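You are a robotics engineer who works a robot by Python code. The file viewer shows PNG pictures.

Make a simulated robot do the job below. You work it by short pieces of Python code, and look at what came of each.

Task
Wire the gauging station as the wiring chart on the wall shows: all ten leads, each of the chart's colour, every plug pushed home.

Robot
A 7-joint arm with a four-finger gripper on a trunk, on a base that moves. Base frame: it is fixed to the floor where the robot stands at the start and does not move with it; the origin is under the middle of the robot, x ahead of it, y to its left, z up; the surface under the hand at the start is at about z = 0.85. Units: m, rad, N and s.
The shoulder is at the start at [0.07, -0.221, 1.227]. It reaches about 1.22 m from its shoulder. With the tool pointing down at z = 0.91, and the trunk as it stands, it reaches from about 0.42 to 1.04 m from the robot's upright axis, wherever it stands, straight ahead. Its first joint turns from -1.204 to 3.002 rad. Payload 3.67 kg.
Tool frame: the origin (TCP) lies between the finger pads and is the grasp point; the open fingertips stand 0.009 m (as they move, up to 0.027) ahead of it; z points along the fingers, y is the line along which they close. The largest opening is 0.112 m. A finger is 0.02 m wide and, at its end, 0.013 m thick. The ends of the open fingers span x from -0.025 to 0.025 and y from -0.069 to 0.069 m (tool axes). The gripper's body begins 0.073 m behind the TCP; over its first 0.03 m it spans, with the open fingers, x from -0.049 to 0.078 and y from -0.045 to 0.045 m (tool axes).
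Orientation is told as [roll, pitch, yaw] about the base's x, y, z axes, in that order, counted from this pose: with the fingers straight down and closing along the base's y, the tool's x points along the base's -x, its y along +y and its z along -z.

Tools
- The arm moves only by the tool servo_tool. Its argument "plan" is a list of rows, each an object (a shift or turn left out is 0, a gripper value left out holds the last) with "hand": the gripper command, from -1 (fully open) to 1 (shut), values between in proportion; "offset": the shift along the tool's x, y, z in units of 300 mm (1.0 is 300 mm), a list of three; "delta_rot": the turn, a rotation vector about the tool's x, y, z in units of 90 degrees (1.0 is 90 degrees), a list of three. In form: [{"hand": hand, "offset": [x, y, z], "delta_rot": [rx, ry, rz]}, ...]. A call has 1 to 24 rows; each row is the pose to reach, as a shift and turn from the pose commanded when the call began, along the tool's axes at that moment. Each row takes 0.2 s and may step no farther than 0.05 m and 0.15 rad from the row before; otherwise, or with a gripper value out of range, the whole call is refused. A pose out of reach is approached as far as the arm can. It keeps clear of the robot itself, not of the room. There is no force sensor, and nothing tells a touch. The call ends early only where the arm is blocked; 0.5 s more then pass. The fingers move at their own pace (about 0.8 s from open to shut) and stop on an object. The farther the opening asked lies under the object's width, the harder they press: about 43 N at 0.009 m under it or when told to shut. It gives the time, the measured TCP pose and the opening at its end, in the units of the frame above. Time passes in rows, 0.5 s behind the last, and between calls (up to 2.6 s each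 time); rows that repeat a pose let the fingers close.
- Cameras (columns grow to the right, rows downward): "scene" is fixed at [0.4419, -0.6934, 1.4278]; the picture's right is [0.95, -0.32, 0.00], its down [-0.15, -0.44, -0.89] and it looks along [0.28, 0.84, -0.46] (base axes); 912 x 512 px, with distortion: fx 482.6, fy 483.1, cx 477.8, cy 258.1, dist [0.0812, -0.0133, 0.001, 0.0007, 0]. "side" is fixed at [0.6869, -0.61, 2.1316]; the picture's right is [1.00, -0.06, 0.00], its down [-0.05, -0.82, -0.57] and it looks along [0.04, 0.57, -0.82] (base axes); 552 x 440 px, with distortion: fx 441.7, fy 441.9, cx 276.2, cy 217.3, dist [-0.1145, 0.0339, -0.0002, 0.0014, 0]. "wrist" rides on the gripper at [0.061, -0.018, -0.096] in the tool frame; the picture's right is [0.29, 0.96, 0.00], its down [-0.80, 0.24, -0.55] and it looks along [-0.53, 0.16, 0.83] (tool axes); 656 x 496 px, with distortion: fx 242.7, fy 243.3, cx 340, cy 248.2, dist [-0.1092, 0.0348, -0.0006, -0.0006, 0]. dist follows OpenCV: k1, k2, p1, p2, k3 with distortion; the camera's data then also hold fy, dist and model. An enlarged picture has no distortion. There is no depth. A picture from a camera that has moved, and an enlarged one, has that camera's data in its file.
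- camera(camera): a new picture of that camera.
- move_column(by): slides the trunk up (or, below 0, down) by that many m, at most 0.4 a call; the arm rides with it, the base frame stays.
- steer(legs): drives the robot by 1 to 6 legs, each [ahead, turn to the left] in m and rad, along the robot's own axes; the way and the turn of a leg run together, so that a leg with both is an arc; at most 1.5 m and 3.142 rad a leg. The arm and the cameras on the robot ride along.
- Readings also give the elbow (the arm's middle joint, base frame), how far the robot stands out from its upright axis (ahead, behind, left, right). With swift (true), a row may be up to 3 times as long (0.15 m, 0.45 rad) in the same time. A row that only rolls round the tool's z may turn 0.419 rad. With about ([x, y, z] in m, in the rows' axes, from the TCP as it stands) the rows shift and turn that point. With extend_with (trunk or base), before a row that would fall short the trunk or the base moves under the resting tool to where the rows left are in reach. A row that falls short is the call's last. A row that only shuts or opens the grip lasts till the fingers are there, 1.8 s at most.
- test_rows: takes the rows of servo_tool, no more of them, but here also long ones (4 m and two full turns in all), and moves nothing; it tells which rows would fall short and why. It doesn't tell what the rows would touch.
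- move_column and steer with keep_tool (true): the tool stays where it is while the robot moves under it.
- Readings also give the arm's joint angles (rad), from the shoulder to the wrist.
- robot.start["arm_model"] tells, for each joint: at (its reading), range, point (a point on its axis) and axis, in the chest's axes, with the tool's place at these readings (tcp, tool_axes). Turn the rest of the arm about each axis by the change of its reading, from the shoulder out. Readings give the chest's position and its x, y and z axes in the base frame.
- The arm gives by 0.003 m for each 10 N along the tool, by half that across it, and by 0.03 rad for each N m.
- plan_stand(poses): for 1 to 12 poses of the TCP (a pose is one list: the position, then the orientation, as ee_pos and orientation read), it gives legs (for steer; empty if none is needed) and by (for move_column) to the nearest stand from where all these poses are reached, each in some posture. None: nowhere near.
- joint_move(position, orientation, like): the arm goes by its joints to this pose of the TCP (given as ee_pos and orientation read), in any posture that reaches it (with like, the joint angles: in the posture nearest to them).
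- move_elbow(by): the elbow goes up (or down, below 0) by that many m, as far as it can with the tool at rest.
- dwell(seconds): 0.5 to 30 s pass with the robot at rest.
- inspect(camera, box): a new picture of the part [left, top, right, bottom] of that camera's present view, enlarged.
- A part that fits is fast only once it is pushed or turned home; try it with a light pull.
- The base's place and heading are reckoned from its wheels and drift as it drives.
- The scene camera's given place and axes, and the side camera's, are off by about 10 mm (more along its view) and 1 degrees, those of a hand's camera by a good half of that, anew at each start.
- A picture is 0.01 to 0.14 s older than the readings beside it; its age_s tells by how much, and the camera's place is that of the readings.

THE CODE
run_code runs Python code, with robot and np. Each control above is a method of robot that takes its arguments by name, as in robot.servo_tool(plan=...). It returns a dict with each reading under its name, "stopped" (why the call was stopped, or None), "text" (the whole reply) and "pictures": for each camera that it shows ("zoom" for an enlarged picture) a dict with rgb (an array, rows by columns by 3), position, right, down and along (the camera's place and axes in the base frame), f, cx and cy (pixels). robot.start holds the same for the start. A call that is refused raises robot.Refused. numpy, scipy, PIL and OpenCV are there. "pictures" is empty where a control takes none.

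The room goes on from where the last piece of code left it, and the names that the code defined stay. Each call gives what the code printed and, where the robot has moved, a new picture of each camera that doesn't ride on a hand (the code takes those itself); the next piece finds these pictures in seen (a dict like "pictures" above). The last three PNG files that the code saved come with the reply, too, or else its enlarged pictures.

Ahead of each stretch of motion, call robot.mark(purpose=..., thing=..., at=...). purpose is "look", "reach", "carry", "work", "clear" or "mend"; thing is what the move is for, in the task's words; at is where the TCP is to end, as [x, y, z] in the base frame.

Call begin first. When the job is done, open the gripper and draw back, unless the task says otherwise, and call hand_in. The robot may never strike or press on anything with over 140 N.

Request:
begin()

```text
The code runs in /workdir/runs/start0.
time: 0.0
ee_pos: [0.5103, 0.1703, 1.2834]
orientation: [0.0, -0.001, -0.001]
width: 0.1118
joint angles: [2.922, -0.12, 0.752, 1.873, -0.075, -1.028, 0.796]
elbow: [0.2076, -0.1348, 1.7209]
trunk travel left (down, up): [-0.675, 0.165]
robot x, y, heading: [-0.0004, -0.0022, -0.0]
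stands out: [0.578, 0.28, 0.3, 0.3]
chest position: [-0.0008, 0.0002, 1.2274]
chest axes: [[1.0, 0.0, -0.0001], [0.0, 1.0, 0.0001], [0.0001, -0.0001, 1.0]]
at 0 s; pictures: scene, side
```

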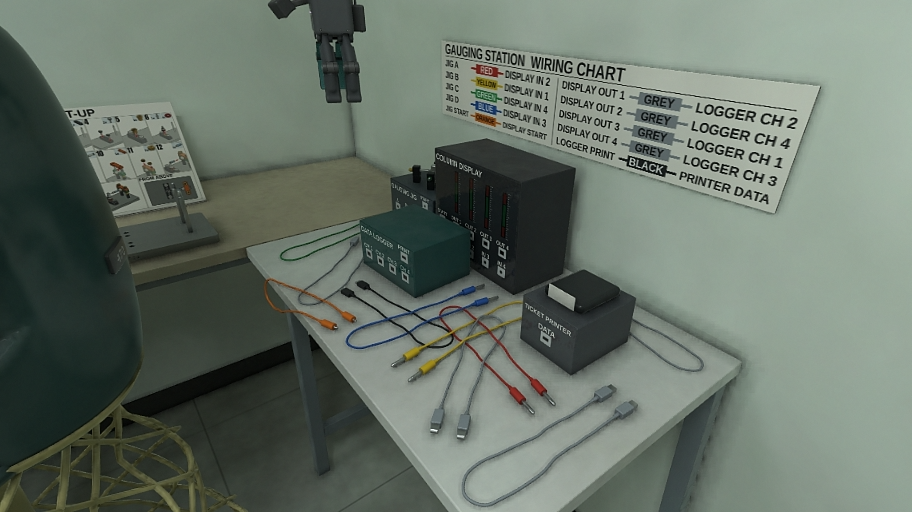

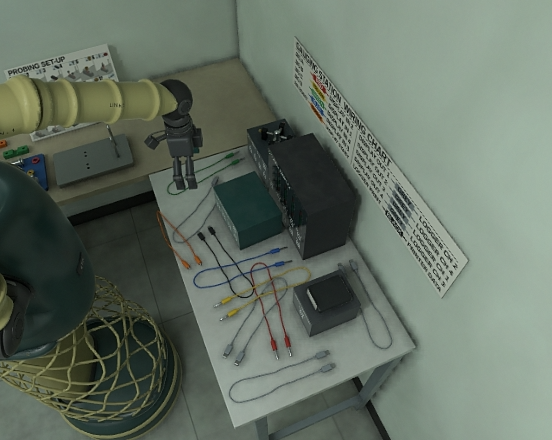

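```python
print(robot.start.keys())
for k,v in robot.start.items():
    if k!='pictures': print(k, v)
for c,p in robot.start['pictures'].items():
    print(c,{k:v for k,v in p.items() if k!='rgb'})
from PIL import Image
import cv2
def save(p,name):
    Image.fromarray(p['rgb'] if isinstance(p,dict) else p).save(name)
r=robot.inspect(camera='scene',box=[430,30,830,230]); save(r['pictures']['zoom'],'a.png')
print({k:v for k,v in r['pictures']['zoom'].items() if k!='rgb'}, r['pictures']['zoom']['rgb'].shape)
r=robot.inspect(camera='scene',box=[340,130,600,300]); save(r['pictures']['zoom'],'b.png')
r=robot.camera(camera='wrist'); save(r['pictures']['wrist'],'c.png')
print({k:v for k,v in r['pictures']['wrist'].items() if k!='rgb'})
```

```text
dict_keys(['stopped', 'text', 'time', 'ee_pos', 'orientation', 'width', 'joint angles', 'elbow', 'trunk travel left (down, up)', 'robot x, y, heading', 'stands out', 'chest position', 'chest axes', 'pictures', 'arm_model'])
stopped None
text time: 0.0
ee_pos: [0.5103, 0.1703, 1.2834]
orientation: [0.0, -0.001, -0.001]
width: 0.1118
joint angles: [2.922, -0.12, 0.752, 1.873, -0.075, -1.028, 0.796]
elbow: [0.2076, -0.1348, 1.7209]
trunk travel left (down, up): [-0.675, 0.165]
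robot x, y, heading: [-0.0004, -0.0022, -0.0]
stands out: [0.578, 0.28, 0.3, 0.3]
chest position: [-0.0008, 0.0002, 1.2274]
chest axes: [[1.0, 0.0, -0.0001], [0.0, 1.0, 0.0001], [0.0001, -0.0001, 1.0]]
time 0.0
ee_pos [0.5103, 0.1703, 1.2834]
orientation [0.0, -0.001, -0.001]
width 0.1118
joint angles [2.922, -0.12, 0.752, 1.873, -0.075, -1.028, 0.796]
elbow [0.2076, -0.1348, 1.7209]
trunk travel left (down, up) [-0.675, 0.165]
robot x, y, heading [-0.0004, -0.0022, -0.0]
stands out [0.578, 0.28, 0.3, 0.3]
chest position [-0.0008, 0.0002, 1.2274]
chest axes [[1.0, 0.0, -0.0001], [0.0, 1.0, 0.0001], [0.0001, -0.0001, 1.0]]
arm_model {'at': [2.9222, -0.1199, 0.75241, 1.87361, -0.07418, -1.02765, 0.79639], 'range': [[-1.15192, 2.96706], [-0.40143, 2.56563], [-2.56563, 2.56563], [0.03491, 2.51327], [-2.86234, 2.86234], [-2.00713, 2.00713], [-3.00197, 3.00197]], 'point': [[0.0699, -0.1361, 0.0001], [0.0699, -0.2214, 0.0001], [0.1036, -0.2027, 0.1513], [0.2076, -0.1343, 0.4953], [0.3147, -0.0287, 0.4471], [0.5101, 0.171, 0.2784], [0.5101, 0.171, 0.2234]], 'axis': [[0.0, -1.0, 0.0001], [0.976, 0.0, -0.2176], [0.216, 0.1197, 0.969], [-0.6861, 0.7248, 0.0634], [0.5987, 0.612, -0.5168], [0.7148, -0.6993, 0.0001], [0.0001, 0.0, -1.0]], 'slides': [False, False, False, False, False, False, False], 'tcp': [0.5101, 0.171, 0.0569], 'tool_axes': [[-1.0, 0.0, -0.0001], [0.0, 1.0, 0.0], [0.0001, 0.0, -1.0]]}
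scene {'position': array([ 0.4419, -0.6934,  1.4278]), 'right': array([ 0.9477, -0.3191,  0.    ]), 'down': array([-0.1475, -0.4382, -0.8867]), 'along': array([ 0.2829,  0.8403, -0.4624]), 'f': 482.6, 'cx': 477.8, 'cy': 258.1, 'fy': 483.1, 'dist': array([ 0.0812, -0.0133,  0.001 ,  0.0007,  0.    ]), 'model': 'radial', 'age_s': 0.089}
wrist {'position': array([0.4493, 0.1523, 1.3802]), 'right': array([-0.2871,  0.9579,  0.    ]), 'down': array([0.7969, 0.2387, 0.5549]), 'along': array([ 0.5315,  0.1593, -0.8319]), 'f': 242.7, 'cx': 340.0, 'cy': 248.2, 'fy': 243.3, 'dist': array([-0.1092,  0.0348, -0.0006, -0.0006,  0.    ]), 'model': 'radial', 'age_s': 0.119}
side {'position': array([ 0.6869, -0.61  ,  2.1316]), 'right': array([ 0.9981, -0.0617,  0.    ]), 'down': array([-0.0506, -0.8194, -0.571 ]), 'along': array([ 0.0352,  0.57  , -0.8209]), 'f': 441.7, 'cx': 276.2, 'cy': 217.3, 'fy': 441.9, 'dist': array([-0.1145,  0.0339, -0.0002,  0.0014,  0.    ]), 'model': 'radial', 'age_s': 0.112}
{'position': array([ 0.4419, -0.6934,  1.4278]), 'right': array([ 0.9477, -0.3191,  0.    ]), 'down': array([-0.1475, -0.4382, -0.8867]), 'along': array([ 0.2829,  0.8403, -0.4624]), 'f': 1137.5, 'cx': 112.5, 'cy': 553.3, 'age_s': 0.089} (514, 912, 3)
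{'position': array([0.4493, 0.1523, 1.3802]), 'right': array([-0.2871,  0.9579,  0.    ]), 'down': array([0.7969, 0.2387, 0.5549]), 'along': array([ 0.5315,  0.1593, -0.8319]), 'f': 242.7, 'cx': 340.0, 'cy': 248.2, 'fy': 243.3, 'dist': array([-0.1092,  0.0348, -0.0006, -0.0006,  0.    ]), 'model': 'radial', 'age_s': 0.119}
at 0 s; pictures: a.png, b.png, c.png
```

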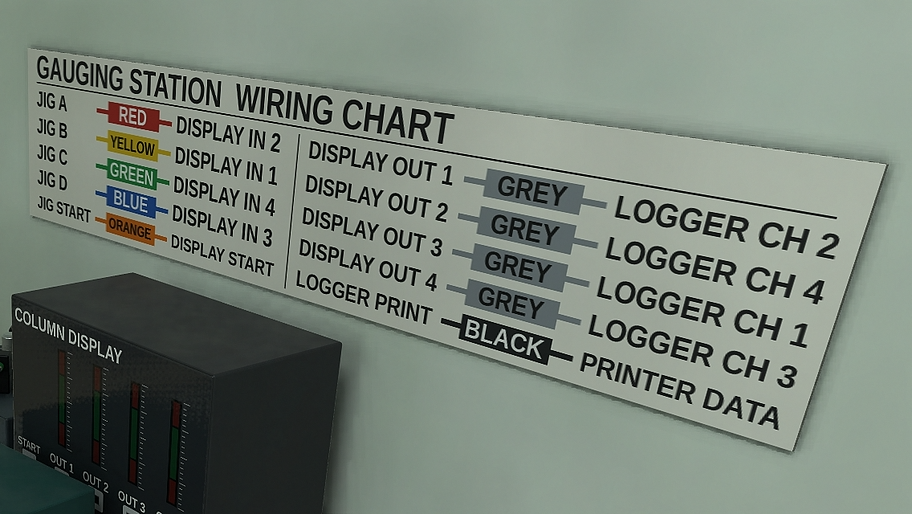

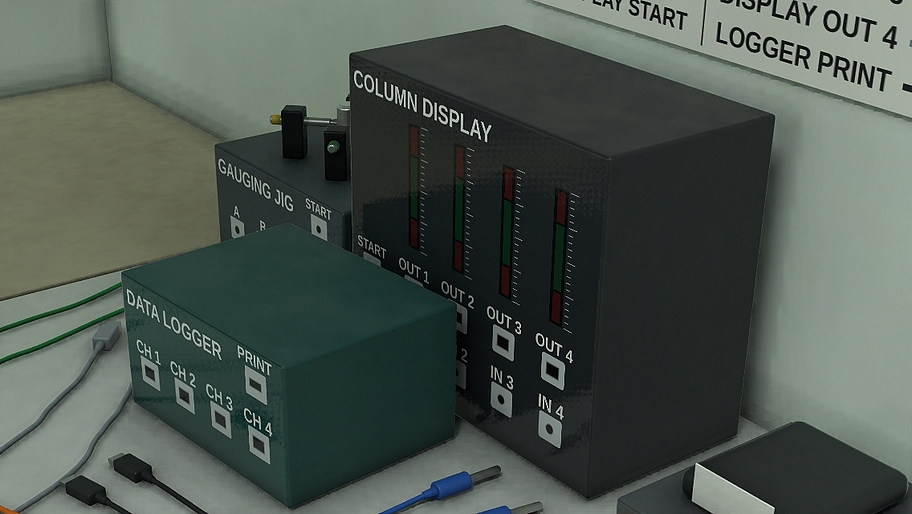

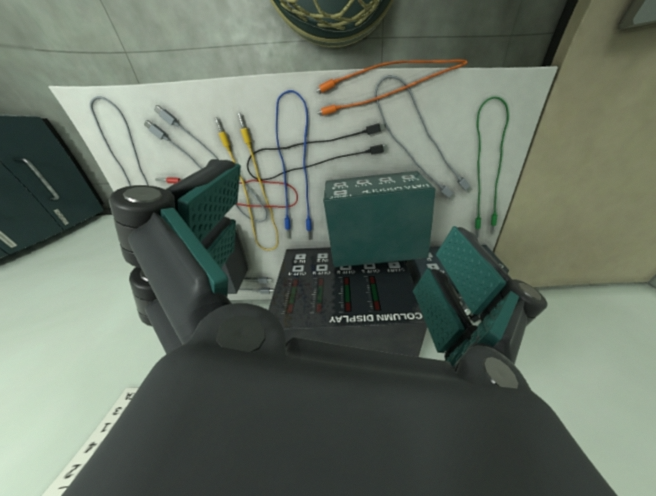

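```python
r=robot.inspect(camera='side',box=[130,110,430,440]); save(r['pictures']['zoom'],'a.png')
r=robot.inspect(camera='scene',box=[240,200,560,380]); save(r['pictures']['zoom'],'b.png')
r=robot.inspect(camera='scene',box=[390,260,760,512]); save(r['pictures']['zoom'],'c.png')
```

```text
at 0 s; pictures: a.png, b.png, c.png
```

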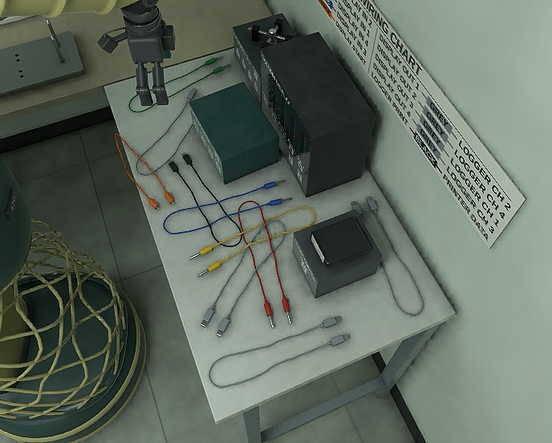

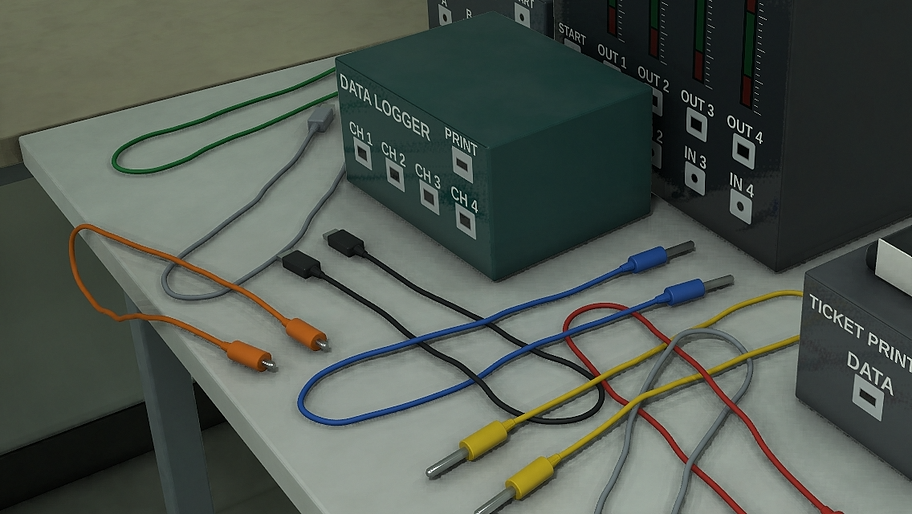

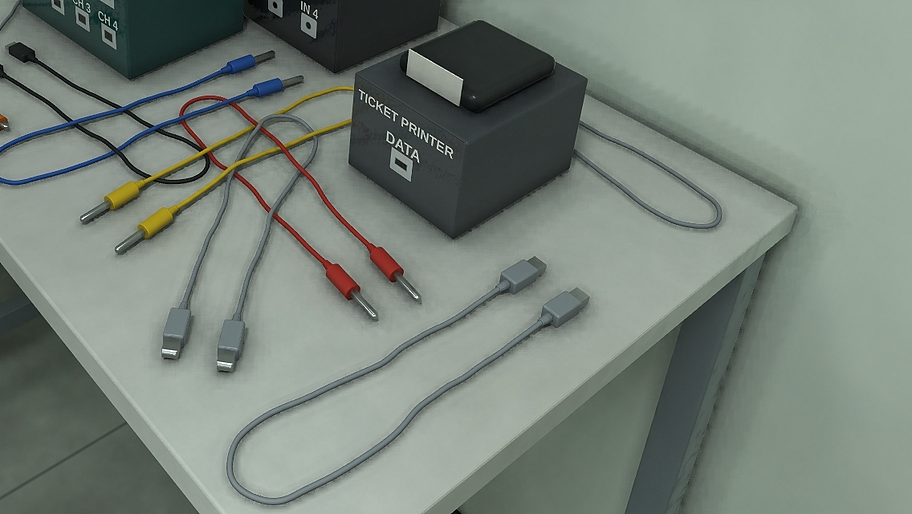

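```python
r=robot.inspect(camera='wrist',box=[270,160,520,350]); save(r['pictures']['zoom'],'a.png')
r=robot.inspect(camera='wrist',box=[280,40,560,250]); save(r['pictures']['zoom'],'b.png')
r=robot.inspect(camera='wrist',box=[50,70,330,300]); save(r['pictures']['zoom'],'c.png')
```

```text
at 0 s; pictures: a.png, b.png, c.png
```

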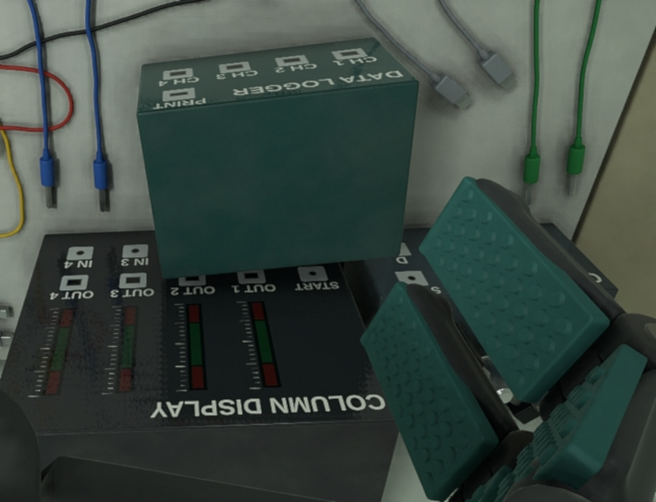

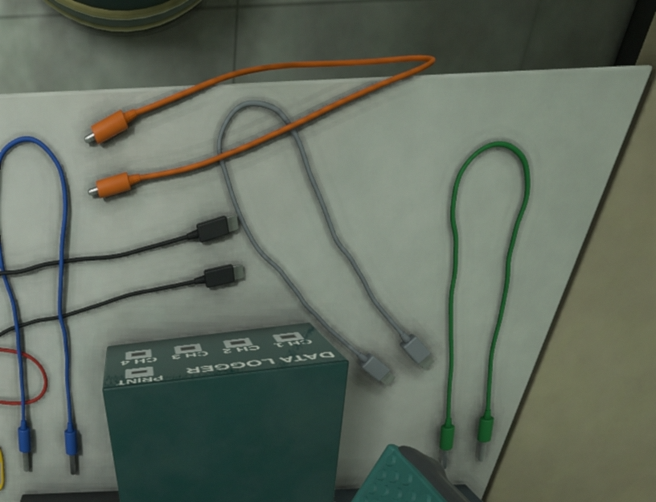

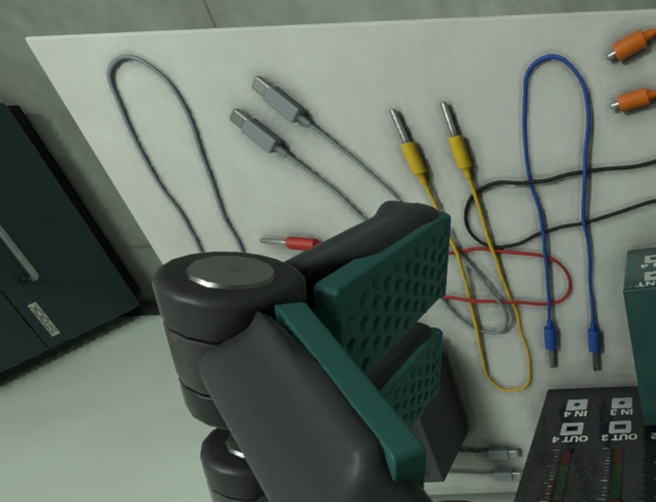

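```python
import pickle
from scipy.spatial.transform import Rotation as Rot
def camR(p): return np.stack([p['right'],p['down'],p['along']],1).astype(float)
def camK(p): return np.array([[p['f'],0,p['cx']],[0,p.get('fy',p['f']),p['cy']],[0,0,1.]])
def camD(p): return np.array(p.get('dist',np.zeros(5)),float)
def ray(p,uv):
    uv=np.array(uv,float).reshape(-1,1,2)
    n=cv2.undistortPointsIter(uv,camK(p),camD(p),None,None,(cv2.TERM_CRITERIA_COUNT|cv2.TERM_CRITERIA_EPS,100,1e-9)).reshape(-1,2)
    d=np.c_[n,np.ones(len(n))]@camR(p).T
    d/=np.linalg.norm(d,axis=1,keepdims=True)
    return d[0] if len(d)==1 else d
def proj(p,X):
    X=np.array(X,float).reshape(-1,3)
    c=(X-p['position'])@camR(p)
    k=camD(p); x=c[:,0]/c[:,2]; y=c[:,1]/c[:,2]; r2=x*x+y*y
    s=1+k[0]*r2+k[1]*r2*r2+k[4]*r2**3
    xd=x*s+2*k[2]*x*y+k[3]*(r2+2*x*x); yd=y*s+k[2]*(r2+2*y*y)+2*k[3]*x*y
    K=camK(p)
    o=np.c_[K[0,0]*xd+K[0,2],K[1,1]*yd+K[1,2]]
    o[c[:,2]<=0]=-1e4
    return o[0] if len(o)==1 else o
def onz(p,uv,z):
    d=ray(p,uv); t=(z-p['position'][2])/d[...,2]
    return p['position']+d*np.asarray(t)[...,None]
def tri(obs):
    A=np.zeros((3,3));b=np.zeros(3)
    for p,uv in obs:
        d=ray(p,uv);M=np.eye(3)-np.outer(d,d);A+=M;b+=M@p['position']
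    X=np.linalg.solve(A,b)
    return X,[np.round(proj(p,X)-np.array(uv),1) for p,uv in obs]
def ortho(p,z,x0,x1,y0,y1,res=0.001,grid=0.05):
    # image: up = +x, left = +y
    xs=np.arange(x1,x0,-res); ys=np.arange(y1,y0,-res)
    XX,YY=np.meshgrid(xs,ys,indexing='ij')
    uv=proj(p,np.c_[XX.ravel(),YY.ravel(),np.full(XX.size,z)]).reshape(len(xs),len(ys),2).astype(np.float32)
    im=cv2.remap(p['rgb'],uv[...,0],uv[...,1],cv2.INTER_CUBIC)
    if grid:
        for x in np.arange(np.ceil(x0/grid)*grid,x1,grid):
            r=int(round((x1-x)/res)); cv2.line(im,(0,r),(8,r),(255,255,0),1); cv2.putText(im,'%.2f'%x,(10,r+4),0,0.35,(255,255,0),1)
            for y in np.arange(np.ceil(y0/grid)*grid,y1,grid):
                cv2.circle(im,(int(round((y1-y)/res)),r),1,(255,0,255),-1)
        for y in np.arange(np.ceil(y0/grid)*grid,y1,grid):
            c=int(round((y1-y)/res)); cv2.line(im,(c,0),(c,8),(255,255,0),1); cv2.putText(im,'%.2f'%y,(c-14,20),0,0.35,(255,255,0),1)
    return im
S0=robot.start['pictures']
for n,c in zip('abc',['scene','side','wrist']):
    save(ortho(S0[c],0.85,0.3,1.05,-0.55,0.65),n+'.png')
```

```text
at 0 s; pictures: a.png, b.png, c.png
```

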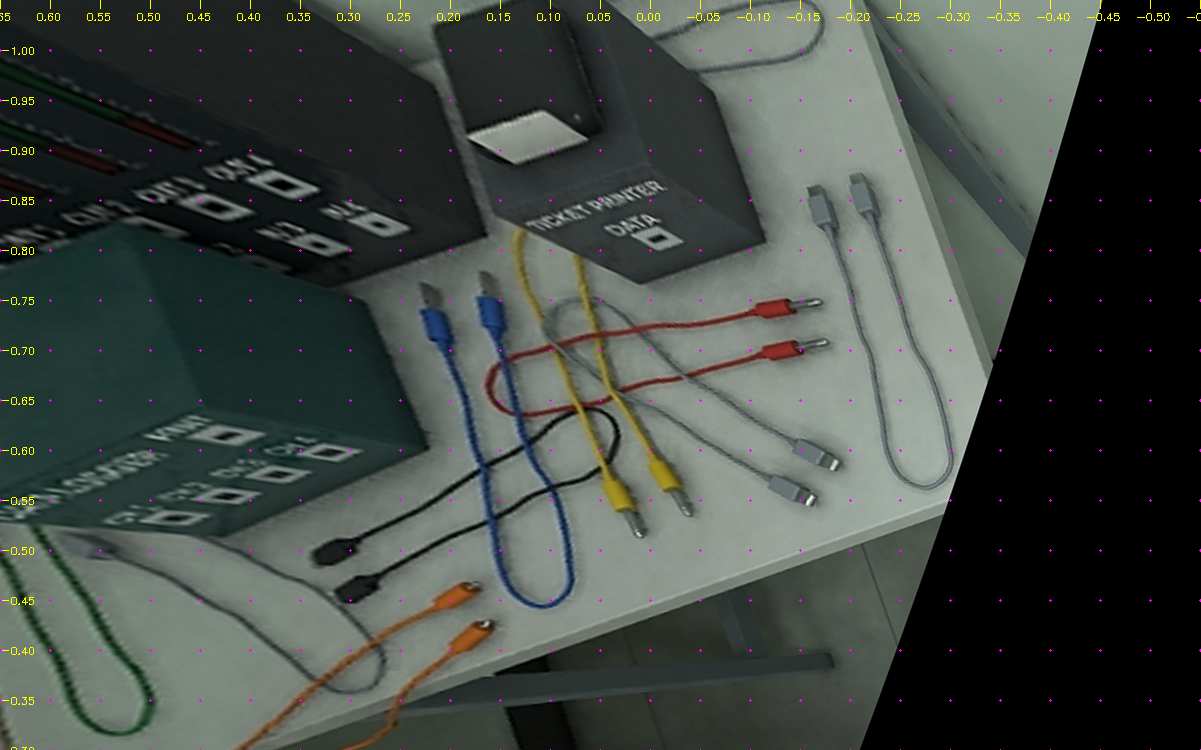

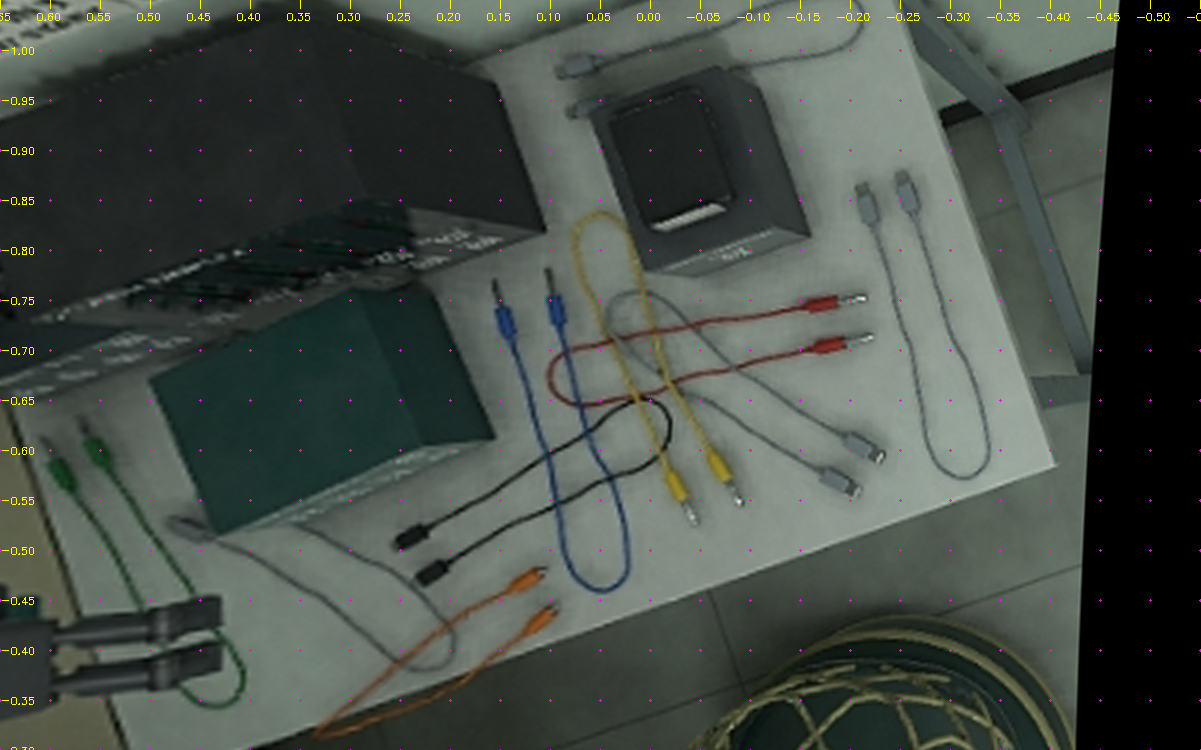

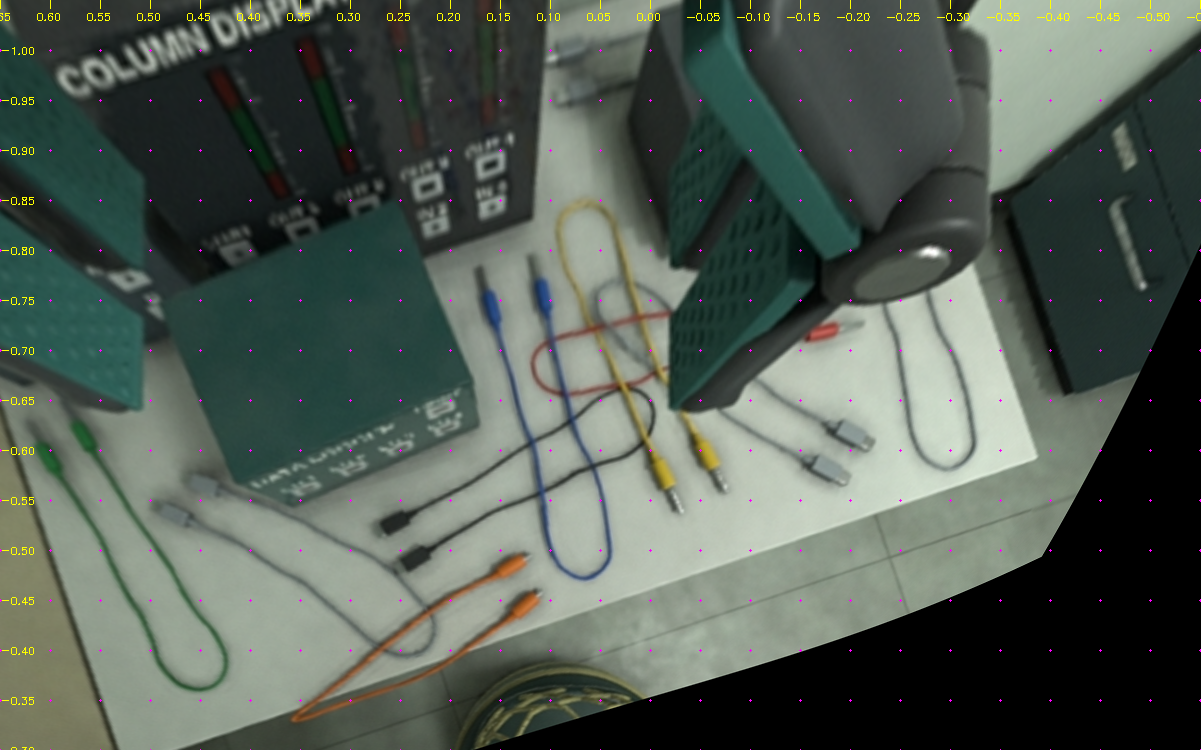

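```python
Z={}
def zoom(cam,box,key,fn=None):
    p=robot.inspect(camera=cam,box=box)['pictures']['zoom']; p['cam']=cam; Z[key]=p
    if fn: save(p,fn)
    return p
zoom('side',[205,115,365,270],'side1','a.png')
zoom('scene',[350,190,520,305],'scene1','b.png')
zoom('wrist',[310,165,450,290],'wrist1','c.png')
for k in Z: print(k,Z[k]['rgb'].shape,Z[k]['f'])
```

```text
side1 (443, 552, 3) 1251.7
scene1 (514, 912, 3) 2161.3
wrist1 (502, 656, 3) 945.9
at 0 s; pictures: a.png, b.png, c.png
```

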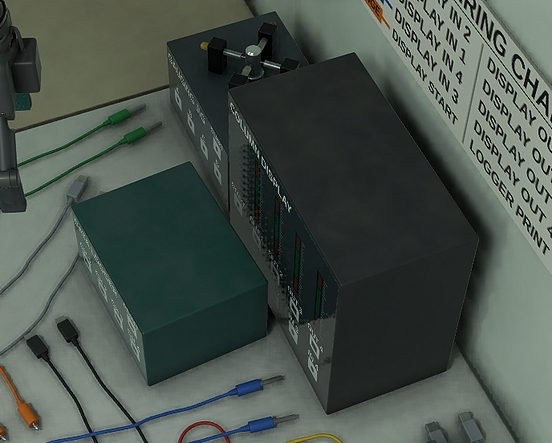

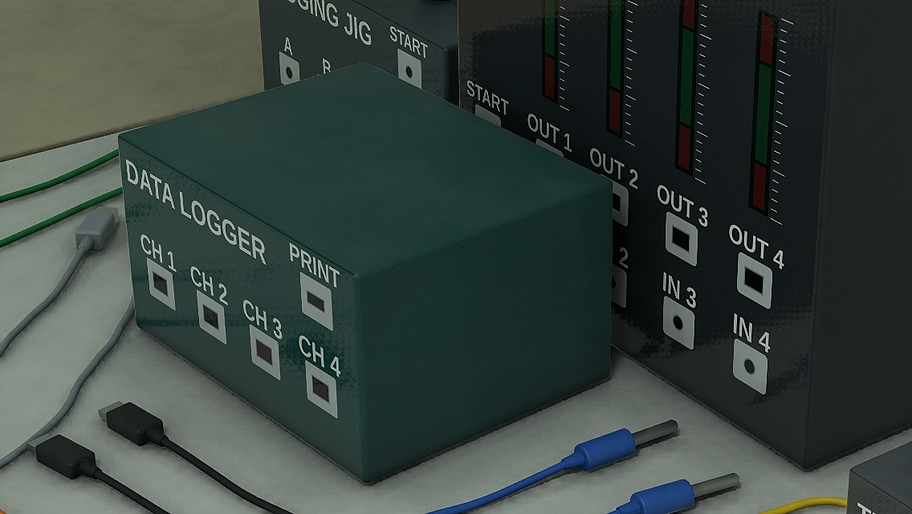

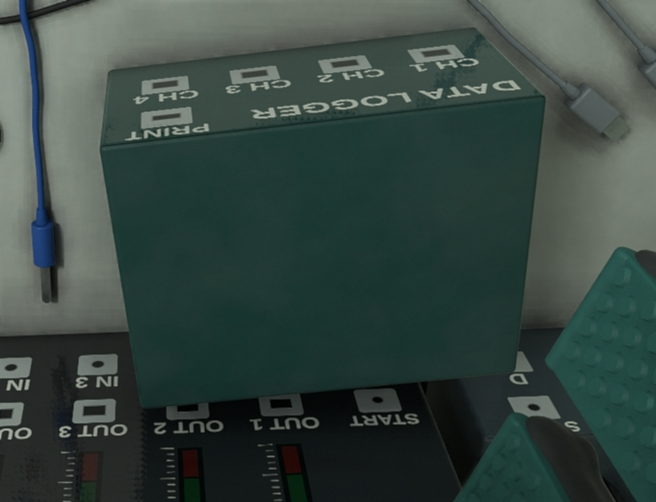

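```python
zoom('scene',[240,0,420,110],'g1','a.png')
zoom('side',[130,70,240,200],'g2','b.png')
zoom('scene',[400,360,570,456],'p1','c.png')
```

```text
at 0 s; pictures: a.png, b.png, c.png
```

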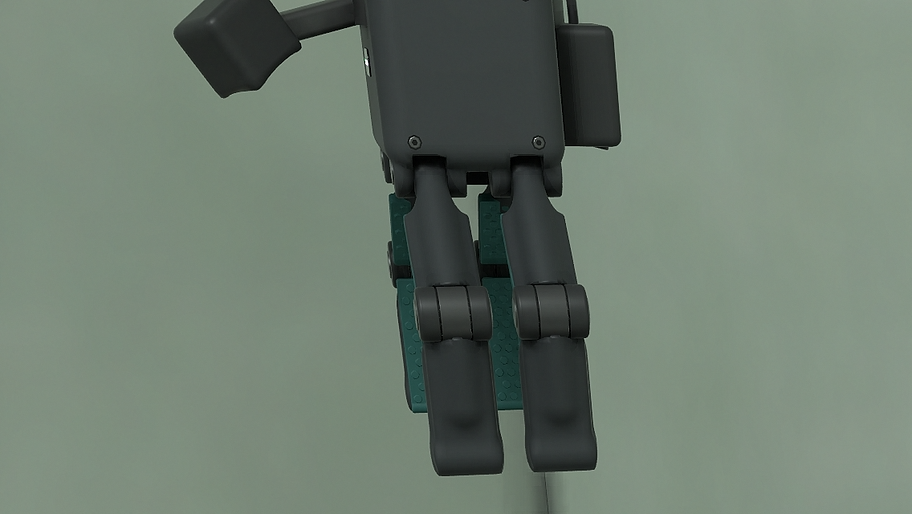

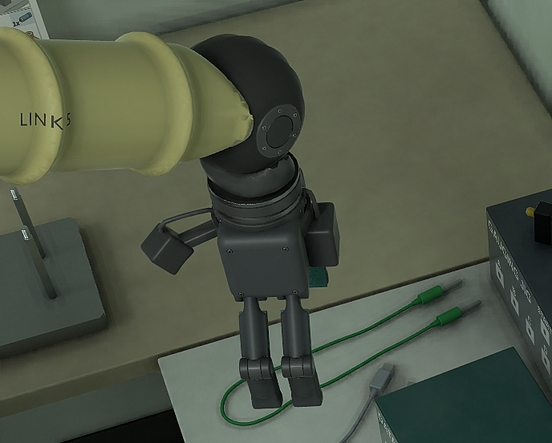

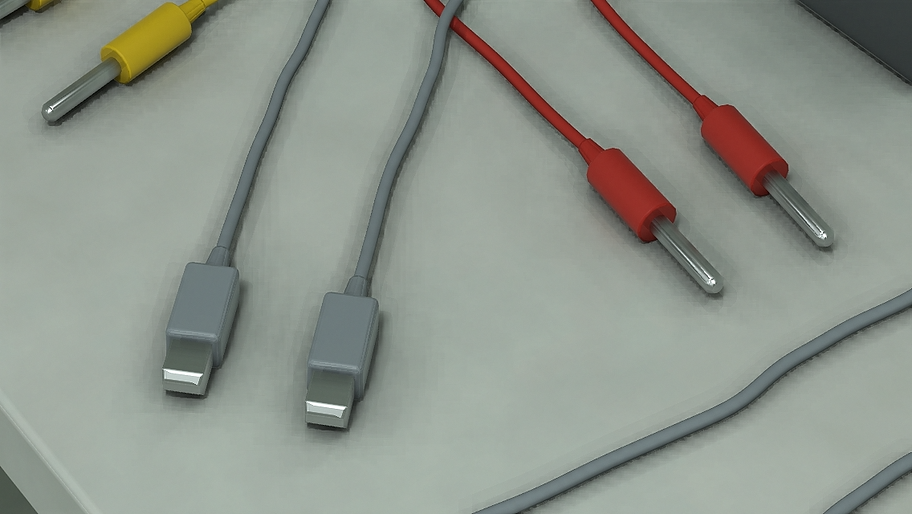

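```python
zoom('scene',[530,360,682,445],'p2','a.png')
zoom('scene',[290,265,442,350],'p3','b.png')
zoom('scene',[420,215,572,310],'p4','c.png')
```

```text
at 0 s; pictures: a.png, b.png, c.png
```

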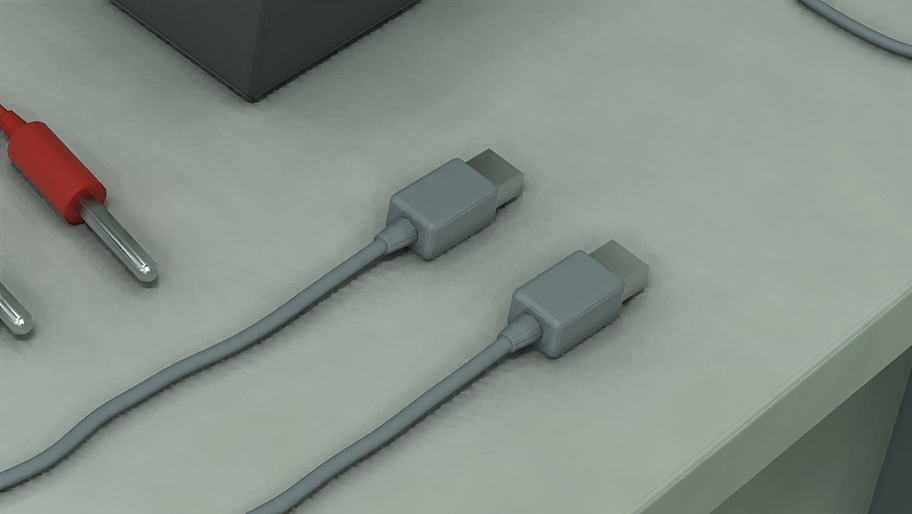

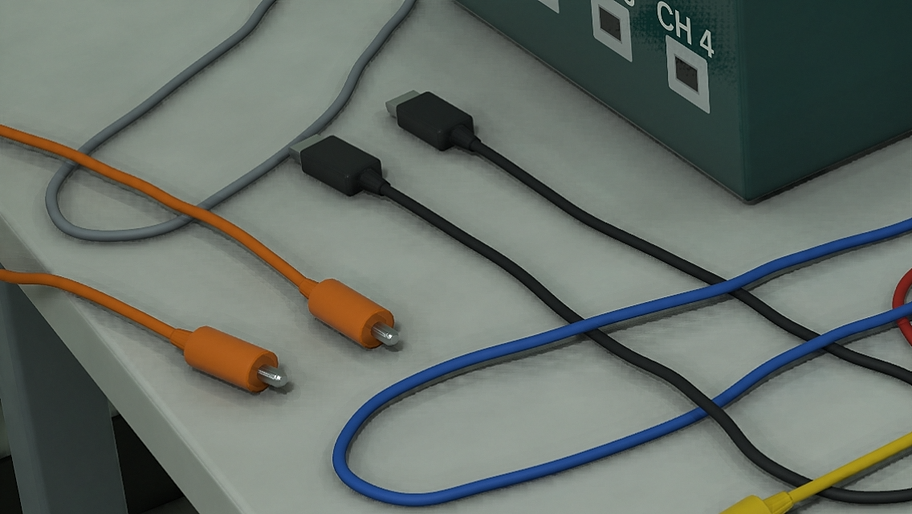

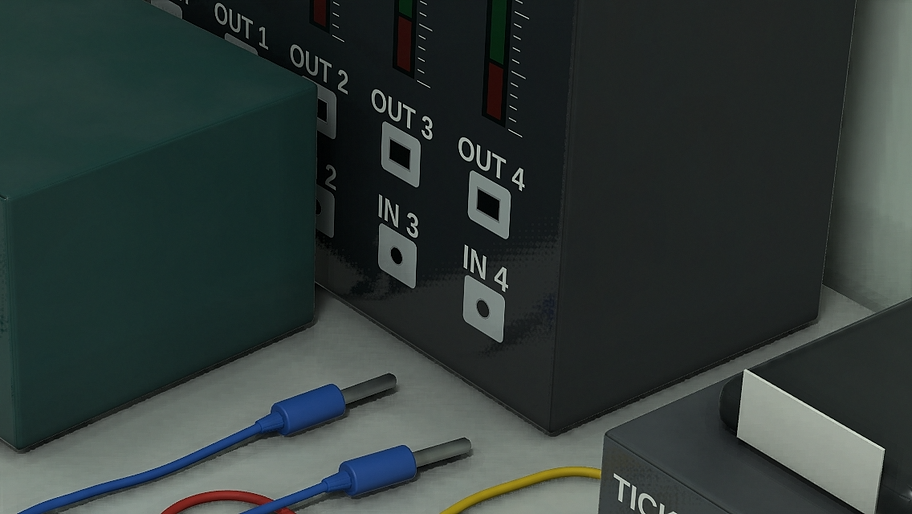

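```python
zoom('side',[195,240,365,400],'side2','a.png')
zoom('wrist',[130,80,290,200],'wrist2','b.png')
zoom('scene',[380,300,660,460],'scene2','c.png')
```

```text
at 0 s; pictures: a.png, b.png, c.png
```

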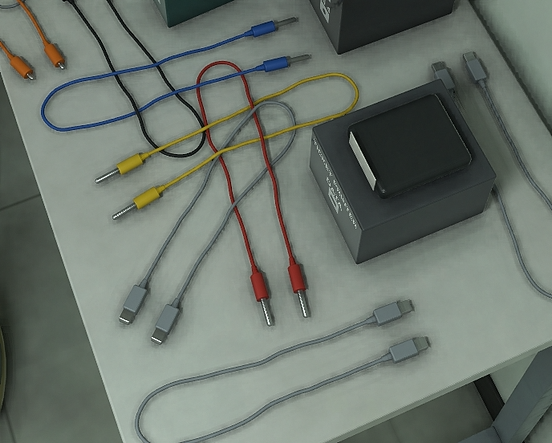

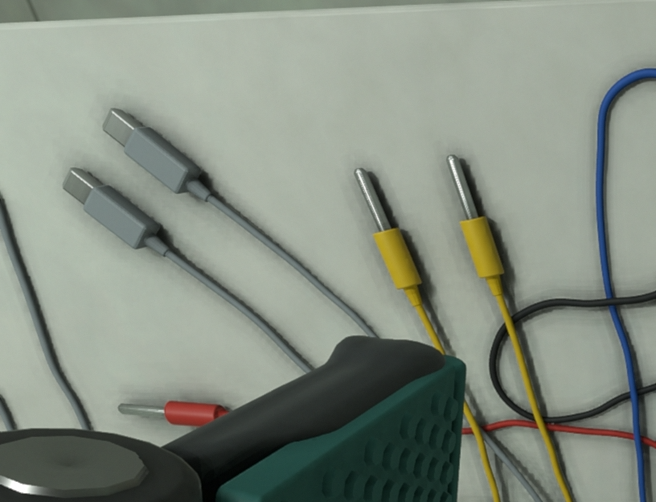

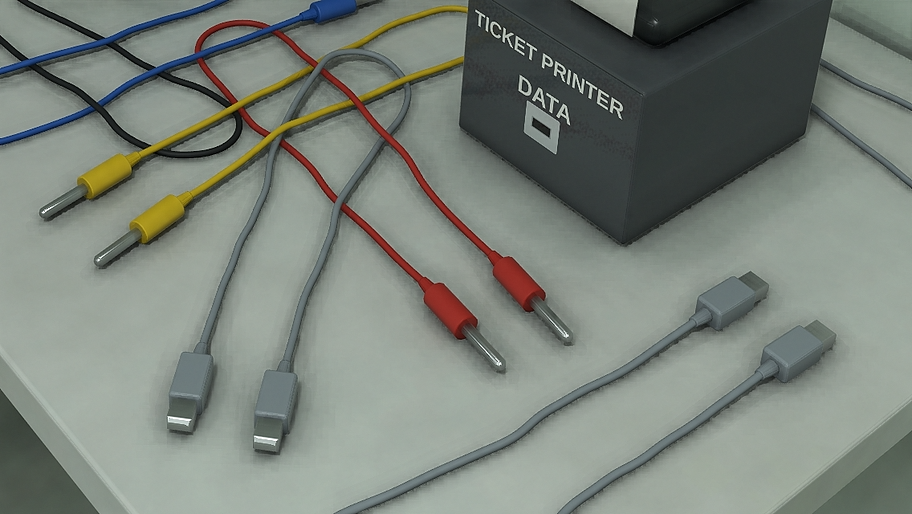

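```python
from scipy.optimize import least_squares
OBS={} # name -> list of (key, uv)
def add(key,d):
    for n,uv in d.items(): OBS.setdefault(n,[]).append((key,np.array(uv,float)))
add('scene1',dict(Ltfl=(119,134),Ltfr=(358,278),Ltbr=(611,181),Ltbl=(364,62),Lbfr=(368,483),Lbbr=(610,378),Lbfl=(137,325),CH1=(161,284),CH2=(211,316),CH3=(264,353),CH4=(321,390),PRINT=(316,301),IN3=(679,323),IN4=(750,366),OUT3=(681,239),OUT4=(754,280),JA=(289,72),JS=(409,72),Dbfr=(806,470),b1=(677,426),b2=(737,480)))
add('wrist1',dict(Ltfl=(545,95),Ltfr=(100,147),Ltbr=(141,408),Ltbl=(515,372),Lbfr=(108,71),Lbfl=(475,28),CH1=(433,54),CH2=(344,64),CH3=(254,75),CH4=(165,85),PRINT=(166,118),IN3=(97,365),IN4=(10,367),OUT3=(94,411),OUT4=(3,413),JS=(535,407),b1=(48,301)))
add('side1',dict(Ltfl=(71,208),Ltfr=(142,334),Ltbr=(267,280),Ltbl=(190,161),Lbfr=(149,385),Lbbr=(267,335),Dbfr=(328,413),b1=(284,378),b2=(298,417),Dtfl=(228,91),Dtfr=(338,286),Dtbr=(478,239),Dtbl=(354,52),Dbbr=(447,370),Jtfl=(167,42),JA=(178,98)))
add('scene2',dict(y1=(43,215),y2=(98,263),y1c=(105,175),y2c=(158,219),r1=(502,369),r2=(570,341),g1=(180,424),g2=(266,445),Pbfr=(626,245),Ptfr=(642,90),DATA=(542,127),Pbbr=(808,133),g3=(760,282),g4=(828,332)))
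add('side2',dict(y1=(97,181),y2=(114,217),y1c=(131,164),y2c=(147,198),r1=(271,324),r2=(306,317),g1=(124,321),g2=(157,341),Pbfr=(358,264),Ptfr=(362,234),DATA=(335,208),g3=(412,305),g4=(428,341)))
add('wrist2',dict(y1=(451,157),y2=(358,171),y1c=(482,248),y2c=(397,259),r1=(120,409),g1=(110,118),g2=(70,178)))
zoom('scene',[340,130,600,300],'scene3')
add('scene3',dict(Dtfl=(349,53),Dtfr=(611,157),Dtbr=(774,115),Dtbl=(506,26),Dbbr=(737,432),Jtfl=(215,144)))
add('g1',dict(ftip=(515,472))); add('g2',dict(ftip=(287,405)))
FIX={'ftip':(np.array([0.5103,0.1703-0.066,1.2834-0.009]),0.003)}
CORR={'scene':np.zeros(6),'side':np.zeros(6),'wrist':np.zeros(6)}
def corr(p,c=None):
    if c is None: c=CORR[p['cam']]
    R=camR(p); R2=R@Rot.from_rotvec(c[3:]).as_matrix()
    q=dict(p); q['position']=p['position']+R@c[:3]; q['right'],q['down'],q['along']=R2.T
    return q
def BA(extra=None,verbose=True):
    names=[n for n in OBS if len({tuple(np.round(Z[k]['position'],3)) for k,_ in OBS[n]})>=2]
    X0=np.array([tri([(corr(Z[k]),uv) for k,uv in OBS[n]])[0] for n in names])
    cams=['scene','side','wrist']
    bykey={}
    for i,n in enumerate(names):
        for k,uv in OBS[n]: bykey.setdefault(k,[]).append((i,uv))
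    def res(v,det=False):
        C=dict(zip(cams,v[:18].reshape(3,6))); X=v[18:].reshape(-1,3); out=[];dd={}
        for k,l in bykey.items():
            q=corr(Z[k],C[Z[k]['cam']]); e=proj(q,X[[i for i,_ in l]]).reshape(-1,2)-np.array([uv for _,uv in l])
            out.append(e.ravel()/1.2); dd[k]={names[i]:np.round(ee,1) for (i,_),ee in zip(l,e)}
        for c in cams:
            s=0.55 if c=='wrist' else 1
            out.append(C[c]/(s*np.array([.007,.007,.012,.012,.012,.012])))
        P=dict(zip(names,X))
        for n,(x,s) in FIX.items():
            if n in P: out.append((P[n]-x)/s)
        if extra: out.append(np.array(extra(P)))
        return dd if det else np.concatenate(out)
    s=least_squares(res,np.r_[np.concatenate([CORR[c] for c in cams]),X0.ravel()],loss='soft_l1',x_scale=0.001)
    for c,v in zip(cams,s.x[:18].reshape(3,6)): CORR[c]=v
    P=dict(zip(names,s.x[18:].reshape(-1,3)))
    if verbose:
        print({c:np.round(CORR[c],4) for c in cams})
        for k,d in res(s.x,True).items():
            e=np.array(list(d.values())); print(k,'rms',np.round(np.sqrt((e**2).mean()),2),{n:x for n,x in d.items() if np.abs(x).max()>3})
    return P
def ex(P):
    zb=[P[n][2] for n in ['Lbfr','Lbbr','Lbfl','Dbfr','Dbbr','Pbfr']]
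    zt=[P[n][2] for n in ['y1c','y2c']]
    return list((np.array(zb)-np.mean(zb))/0.001)+[(P['Ltfl'][2]-P['Ltfr'][2])/0.001,(P['Ltbr'][2]-P['Ltfr'][2])/0.001,(P['Dtfl'][2]-P['Dtfr'][2])/0.001]+list((P['Dtfr']-P['Dbfr'])[:2]/0.001)+[(np.mean(zb)-0.85)/0.005]
P=BA(ex)
np.set_printoptions(precision=4,suppress=True,linewidth=160)
d=P['Dtfl']-P['Dtfr']; A0=np.arctan2(-d[0],d[1]); print('display yaw',np.degrees(A0))
U=np.array([np.cos(A0),np.sin(A0),0]);V=np.array([-np.sin(A0),np.cos(A0),0])
for n,x in P.items(): print(n,x,'uv',round(x@U,4),round(x@V,4))
```

```text
{'scene': array([ 0.0013,  0.0004,  0.0005, -0.0178,  0.0231, -0.01  ]), 'side': array([ 0.0006, -0.0047,  0.0024,  0.0083,  0.0032,  0.0058]), 'wrist': array([-0.0011, -0.0008, -0.0071,  0.004 ,  0.0084,  0.0021])}
scene1 rms 0.53 {}
wrist1 rms 0.42 {}
side1 rms 0.93 {}
scene3 rms 0.34 {}
scene2 rms 0.4 {}
side2 rms 1.28 {'DATA': array([-5.1, -1.1])}
wrist2 rms 0.41 {}
g1 rms 0.07 {}
g2 rms 0.14 {}
display yaw 19.32014692919292
Ltfl [0.5361 0.3641 0.9621] uv 0.6264 0.1663
Ltfr [0.6194 0.1737 0.9617] uv 0.642 -0.041
Ltbr [0.7635 0.236  0.9622] uv 0.7986 -0.0299
Ltbl [0.6814 0.4278 0.9611] uv 0.7846 0.1782
Lbfr [0.6194 0.1731 0.8496] uv 0.6417 -0.0416
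Lbbr [0.7638 0.2343 0.8489] uv 0.7983 -0.0316
Lbfl [0.5362 0.3638 0.8496] uv 0.6263 0.1659
CH1 [0.548  0.3331 0.8887] uv 0.6274 0.133
CH2 [0.5667 0.2901 0.8889] uv 0.6308 0.0862
CH3 [0.586  0.2465 0.8878] uv 0.6345 0.0388
CH4 [0.6051 0.2026 0.8878] uv 0.6381 -0.009
PRINT [0.6053 0.2027 0.9367] uv 0.6383 -0.009
IN3 [0.7941 0.214  0.8873] uv 0.8202 -0.0608
IN4 [0.8117 0.1607 0.888 ] uv 0.8192 -0.1169
OUT3 [0.794  0.2147 0.9354] uv 0.8203 -0.0601
OUT4 [0.8123 0.1626 0.9352] uv 0.8203 -0.1153
JA [0.6701 0.6095 0.8845] uv 0.8341 0.3535
JS [0.7168 0.47   0.934 ] uv 0.8319 0.2064
Dbfr [0.8269 0.1199 0.8492] uv 0.82 -0.1604
b1 [0.7793 0.1745 0.8508] uv 0.7932 -0.0932
b2 [0.7903 0.1191 0.8508] uv 0.7852 -0.149
Dtfl [0.7293 0.3981 1.109 ] uv 0.8199 0.1344
Dtfr [0.8269 0.1197 1.1093] uv 0.8199 -0.1606
Dtbr [0.9751 0.1705 1.108 ] uv 0.9766 -0.1617
Dtbl [0.8802 0.4544 1.105 ] uv 0.981 0.1376
Dbbr [0.9765 0.1717 0.8497] uv 0.9783 -0.161
Jtfl [0.6597 0.6394 0.961 ] uv 0.8341 0.3851
y1 [ 0.5315 -0.0295  0.8531] uv 0.4918 -0.2036
y2 [ 0.5516 -0.075   0.8533] uv 0.4957 -0.2533
y1c [ 0.57   -0.0103  0.8553] uv 0.5345 -0.1983
y2c [ 0.5889 -0.054   0.8549] uv 0.5378 -0.2458
r1 [ 0.7196 -0.2081  0.8544] uv 0.6103 -0.4345
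r2 [ 0.7586 -0.2025  0.8545] uv 0.6488 -0.4421
g1 [ 0.5633 -0.1929  0.8555] uv 0.4678 -0.3685
g2 [ 0.5977 -0.2165  0.8551] uv 0.4924 -0.402
Pbfr [ 0.8218 -0.146   0.8497] uv 0.7272 -0.4097
Ptfr [ 0.8145 -0.1518  0.9576] uv 0.7184 -0.4127
DATA [ 0.7918 -0.0979  0.9   ] uv 0.7148 -0.3544
g3 [ 0.8727 -0.1954  0.8526] uv 0.7589 -0.4732
g4 [ 0.8854 -0.2358  0.852 ] uv 0.7575 -0.5155
ftip [0.5107 0.1046 1.2738] uv 0.5165 -0.0702
at 0 s; pictures: 023_zoom.png
```

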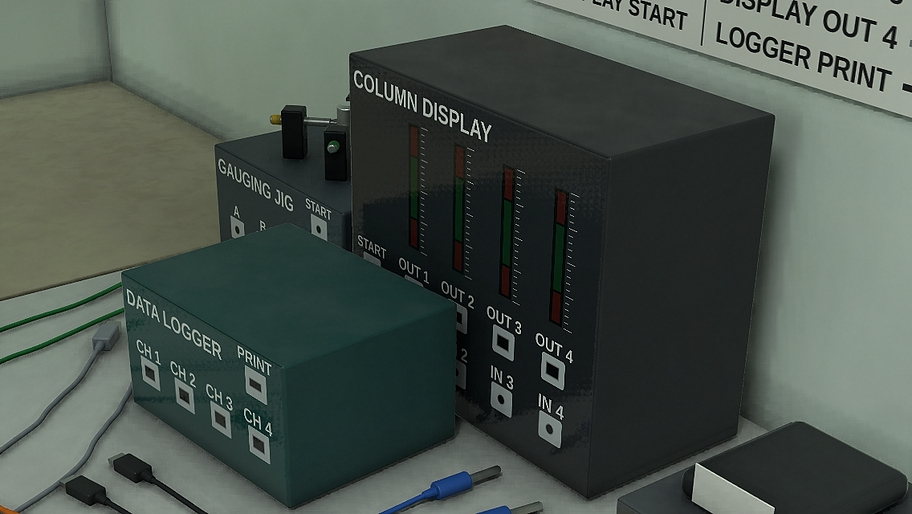

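```python
W=np.array([0,0,1.]); TB=np.stack([U,V,W],1)   # table->base
def B(u,v,z): return TB@np.array([u,v,z])
def T(x): return np.asarray(x)@TB
def orthoT(p,z,u0,u1,v0,v1,res=0.001,grid=0.05,raw=False):
    if not raw: p=corr(p)
    xs=np.arange(u1,u0,-res); ys=np.arange(v1,v0,-res)
    XX,YY=np.meshgrid(xs,ys,indexing='ij')
    uv=proj(p,np.c_[XX.ravel(),YY.ravel(),np.full(XX.size,z)]@TB.T).reshape(len(xs),len(ys),2).astype(np.float32)
    im=cv2.remap(p['rgb'],uv[...,0],uv[...,1],cv2.INTER_CUBIC)
    if grid: drawgrid(im,u0,u1,v0,v1,res,grid)
    return im
def drawgrid(im,u0,u1,v0,v1,res,grid):
    for x in np.arange(np.ceil(u0/grid)*grid,u1,grid):
        r=int(round((u1-x)/res)); cv2.putText(im,'%.2f'%x,(2,r+4),0,0.38,(255,255,0),1)
        for y in np.arange(np.ceil(v0/grid)*grid,v1,grid):
            cv2.circle(im,(int(round((v1-y)/res)),r),1,(255,0,255),-1)
    for y in np.arange(np.ceil(v0/grid)*grid,v1,grid):
        c=int(round((v1-y)/res)); cv2.putText(im,'%.2f'%y,(c-14,12),0,0.38,(255,255,0),1)
def mosaic(cam,z,u0,u1,v0,v1,res=0.001,grid=0.05,n=(2,3)):
    base=robot.camera(camera=cam)['pictures'][cam]; base['cam']=cam
    im=orthoT(base,z,u0,u1,v0,v1,res,0); H,Wd=base['rgb'].shape[:2]
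    us=np.linspace(u1,u0,n[0]+1); vs=np.linspace(v1,v0,n[1]+1)
    for i in range(n[0]):
        for j in range(n[1]):
            c=proj(corr(base),[B(a,b,z) for a in us[i:i+2] for b in vs[j:j+2]])
            lo=np.clip(c.min(0)-4,0,[Wd,H]); hi=np.clip(c.max(0)+4,0,[Wd,H])
            if (hi-lo).min()<10: continue
            p=robot.inspect(camera=cam,box=[int(lo[0]),int(lo[1]),int(hi[0]),int(hi[1])])['pictures']['zoom']; p['cam']=cam
            t=orthoT(p,z,u0,u1,v0,v1,res,0)
            r0,r1=[int(round((u1-a)/res)) for a in us[i:i+2]]; c0,c1=[int(round((v1-b)/res)) for b in vs[j:j+2]]
            tt=t[r0:r1,c0:c1]; m=tt.sum(2)>0
            im[r0:r1,c0:c1][m]=tt[m]
    if grid: drawgrid(im,u0,u1,v0,v1,res,grid)
    return im
save(mosaic('side',0.856,0.36,1.02,-0.6,0.46,0.0008,n=(3,4)),'a.png')
save(mosaic('wrist',0.856,0.36,0.9,-0.3,0.46,0.0007,n=(2,3)),'b.png')
```

```text
at 0 s; pictures: a.png, b.png
```

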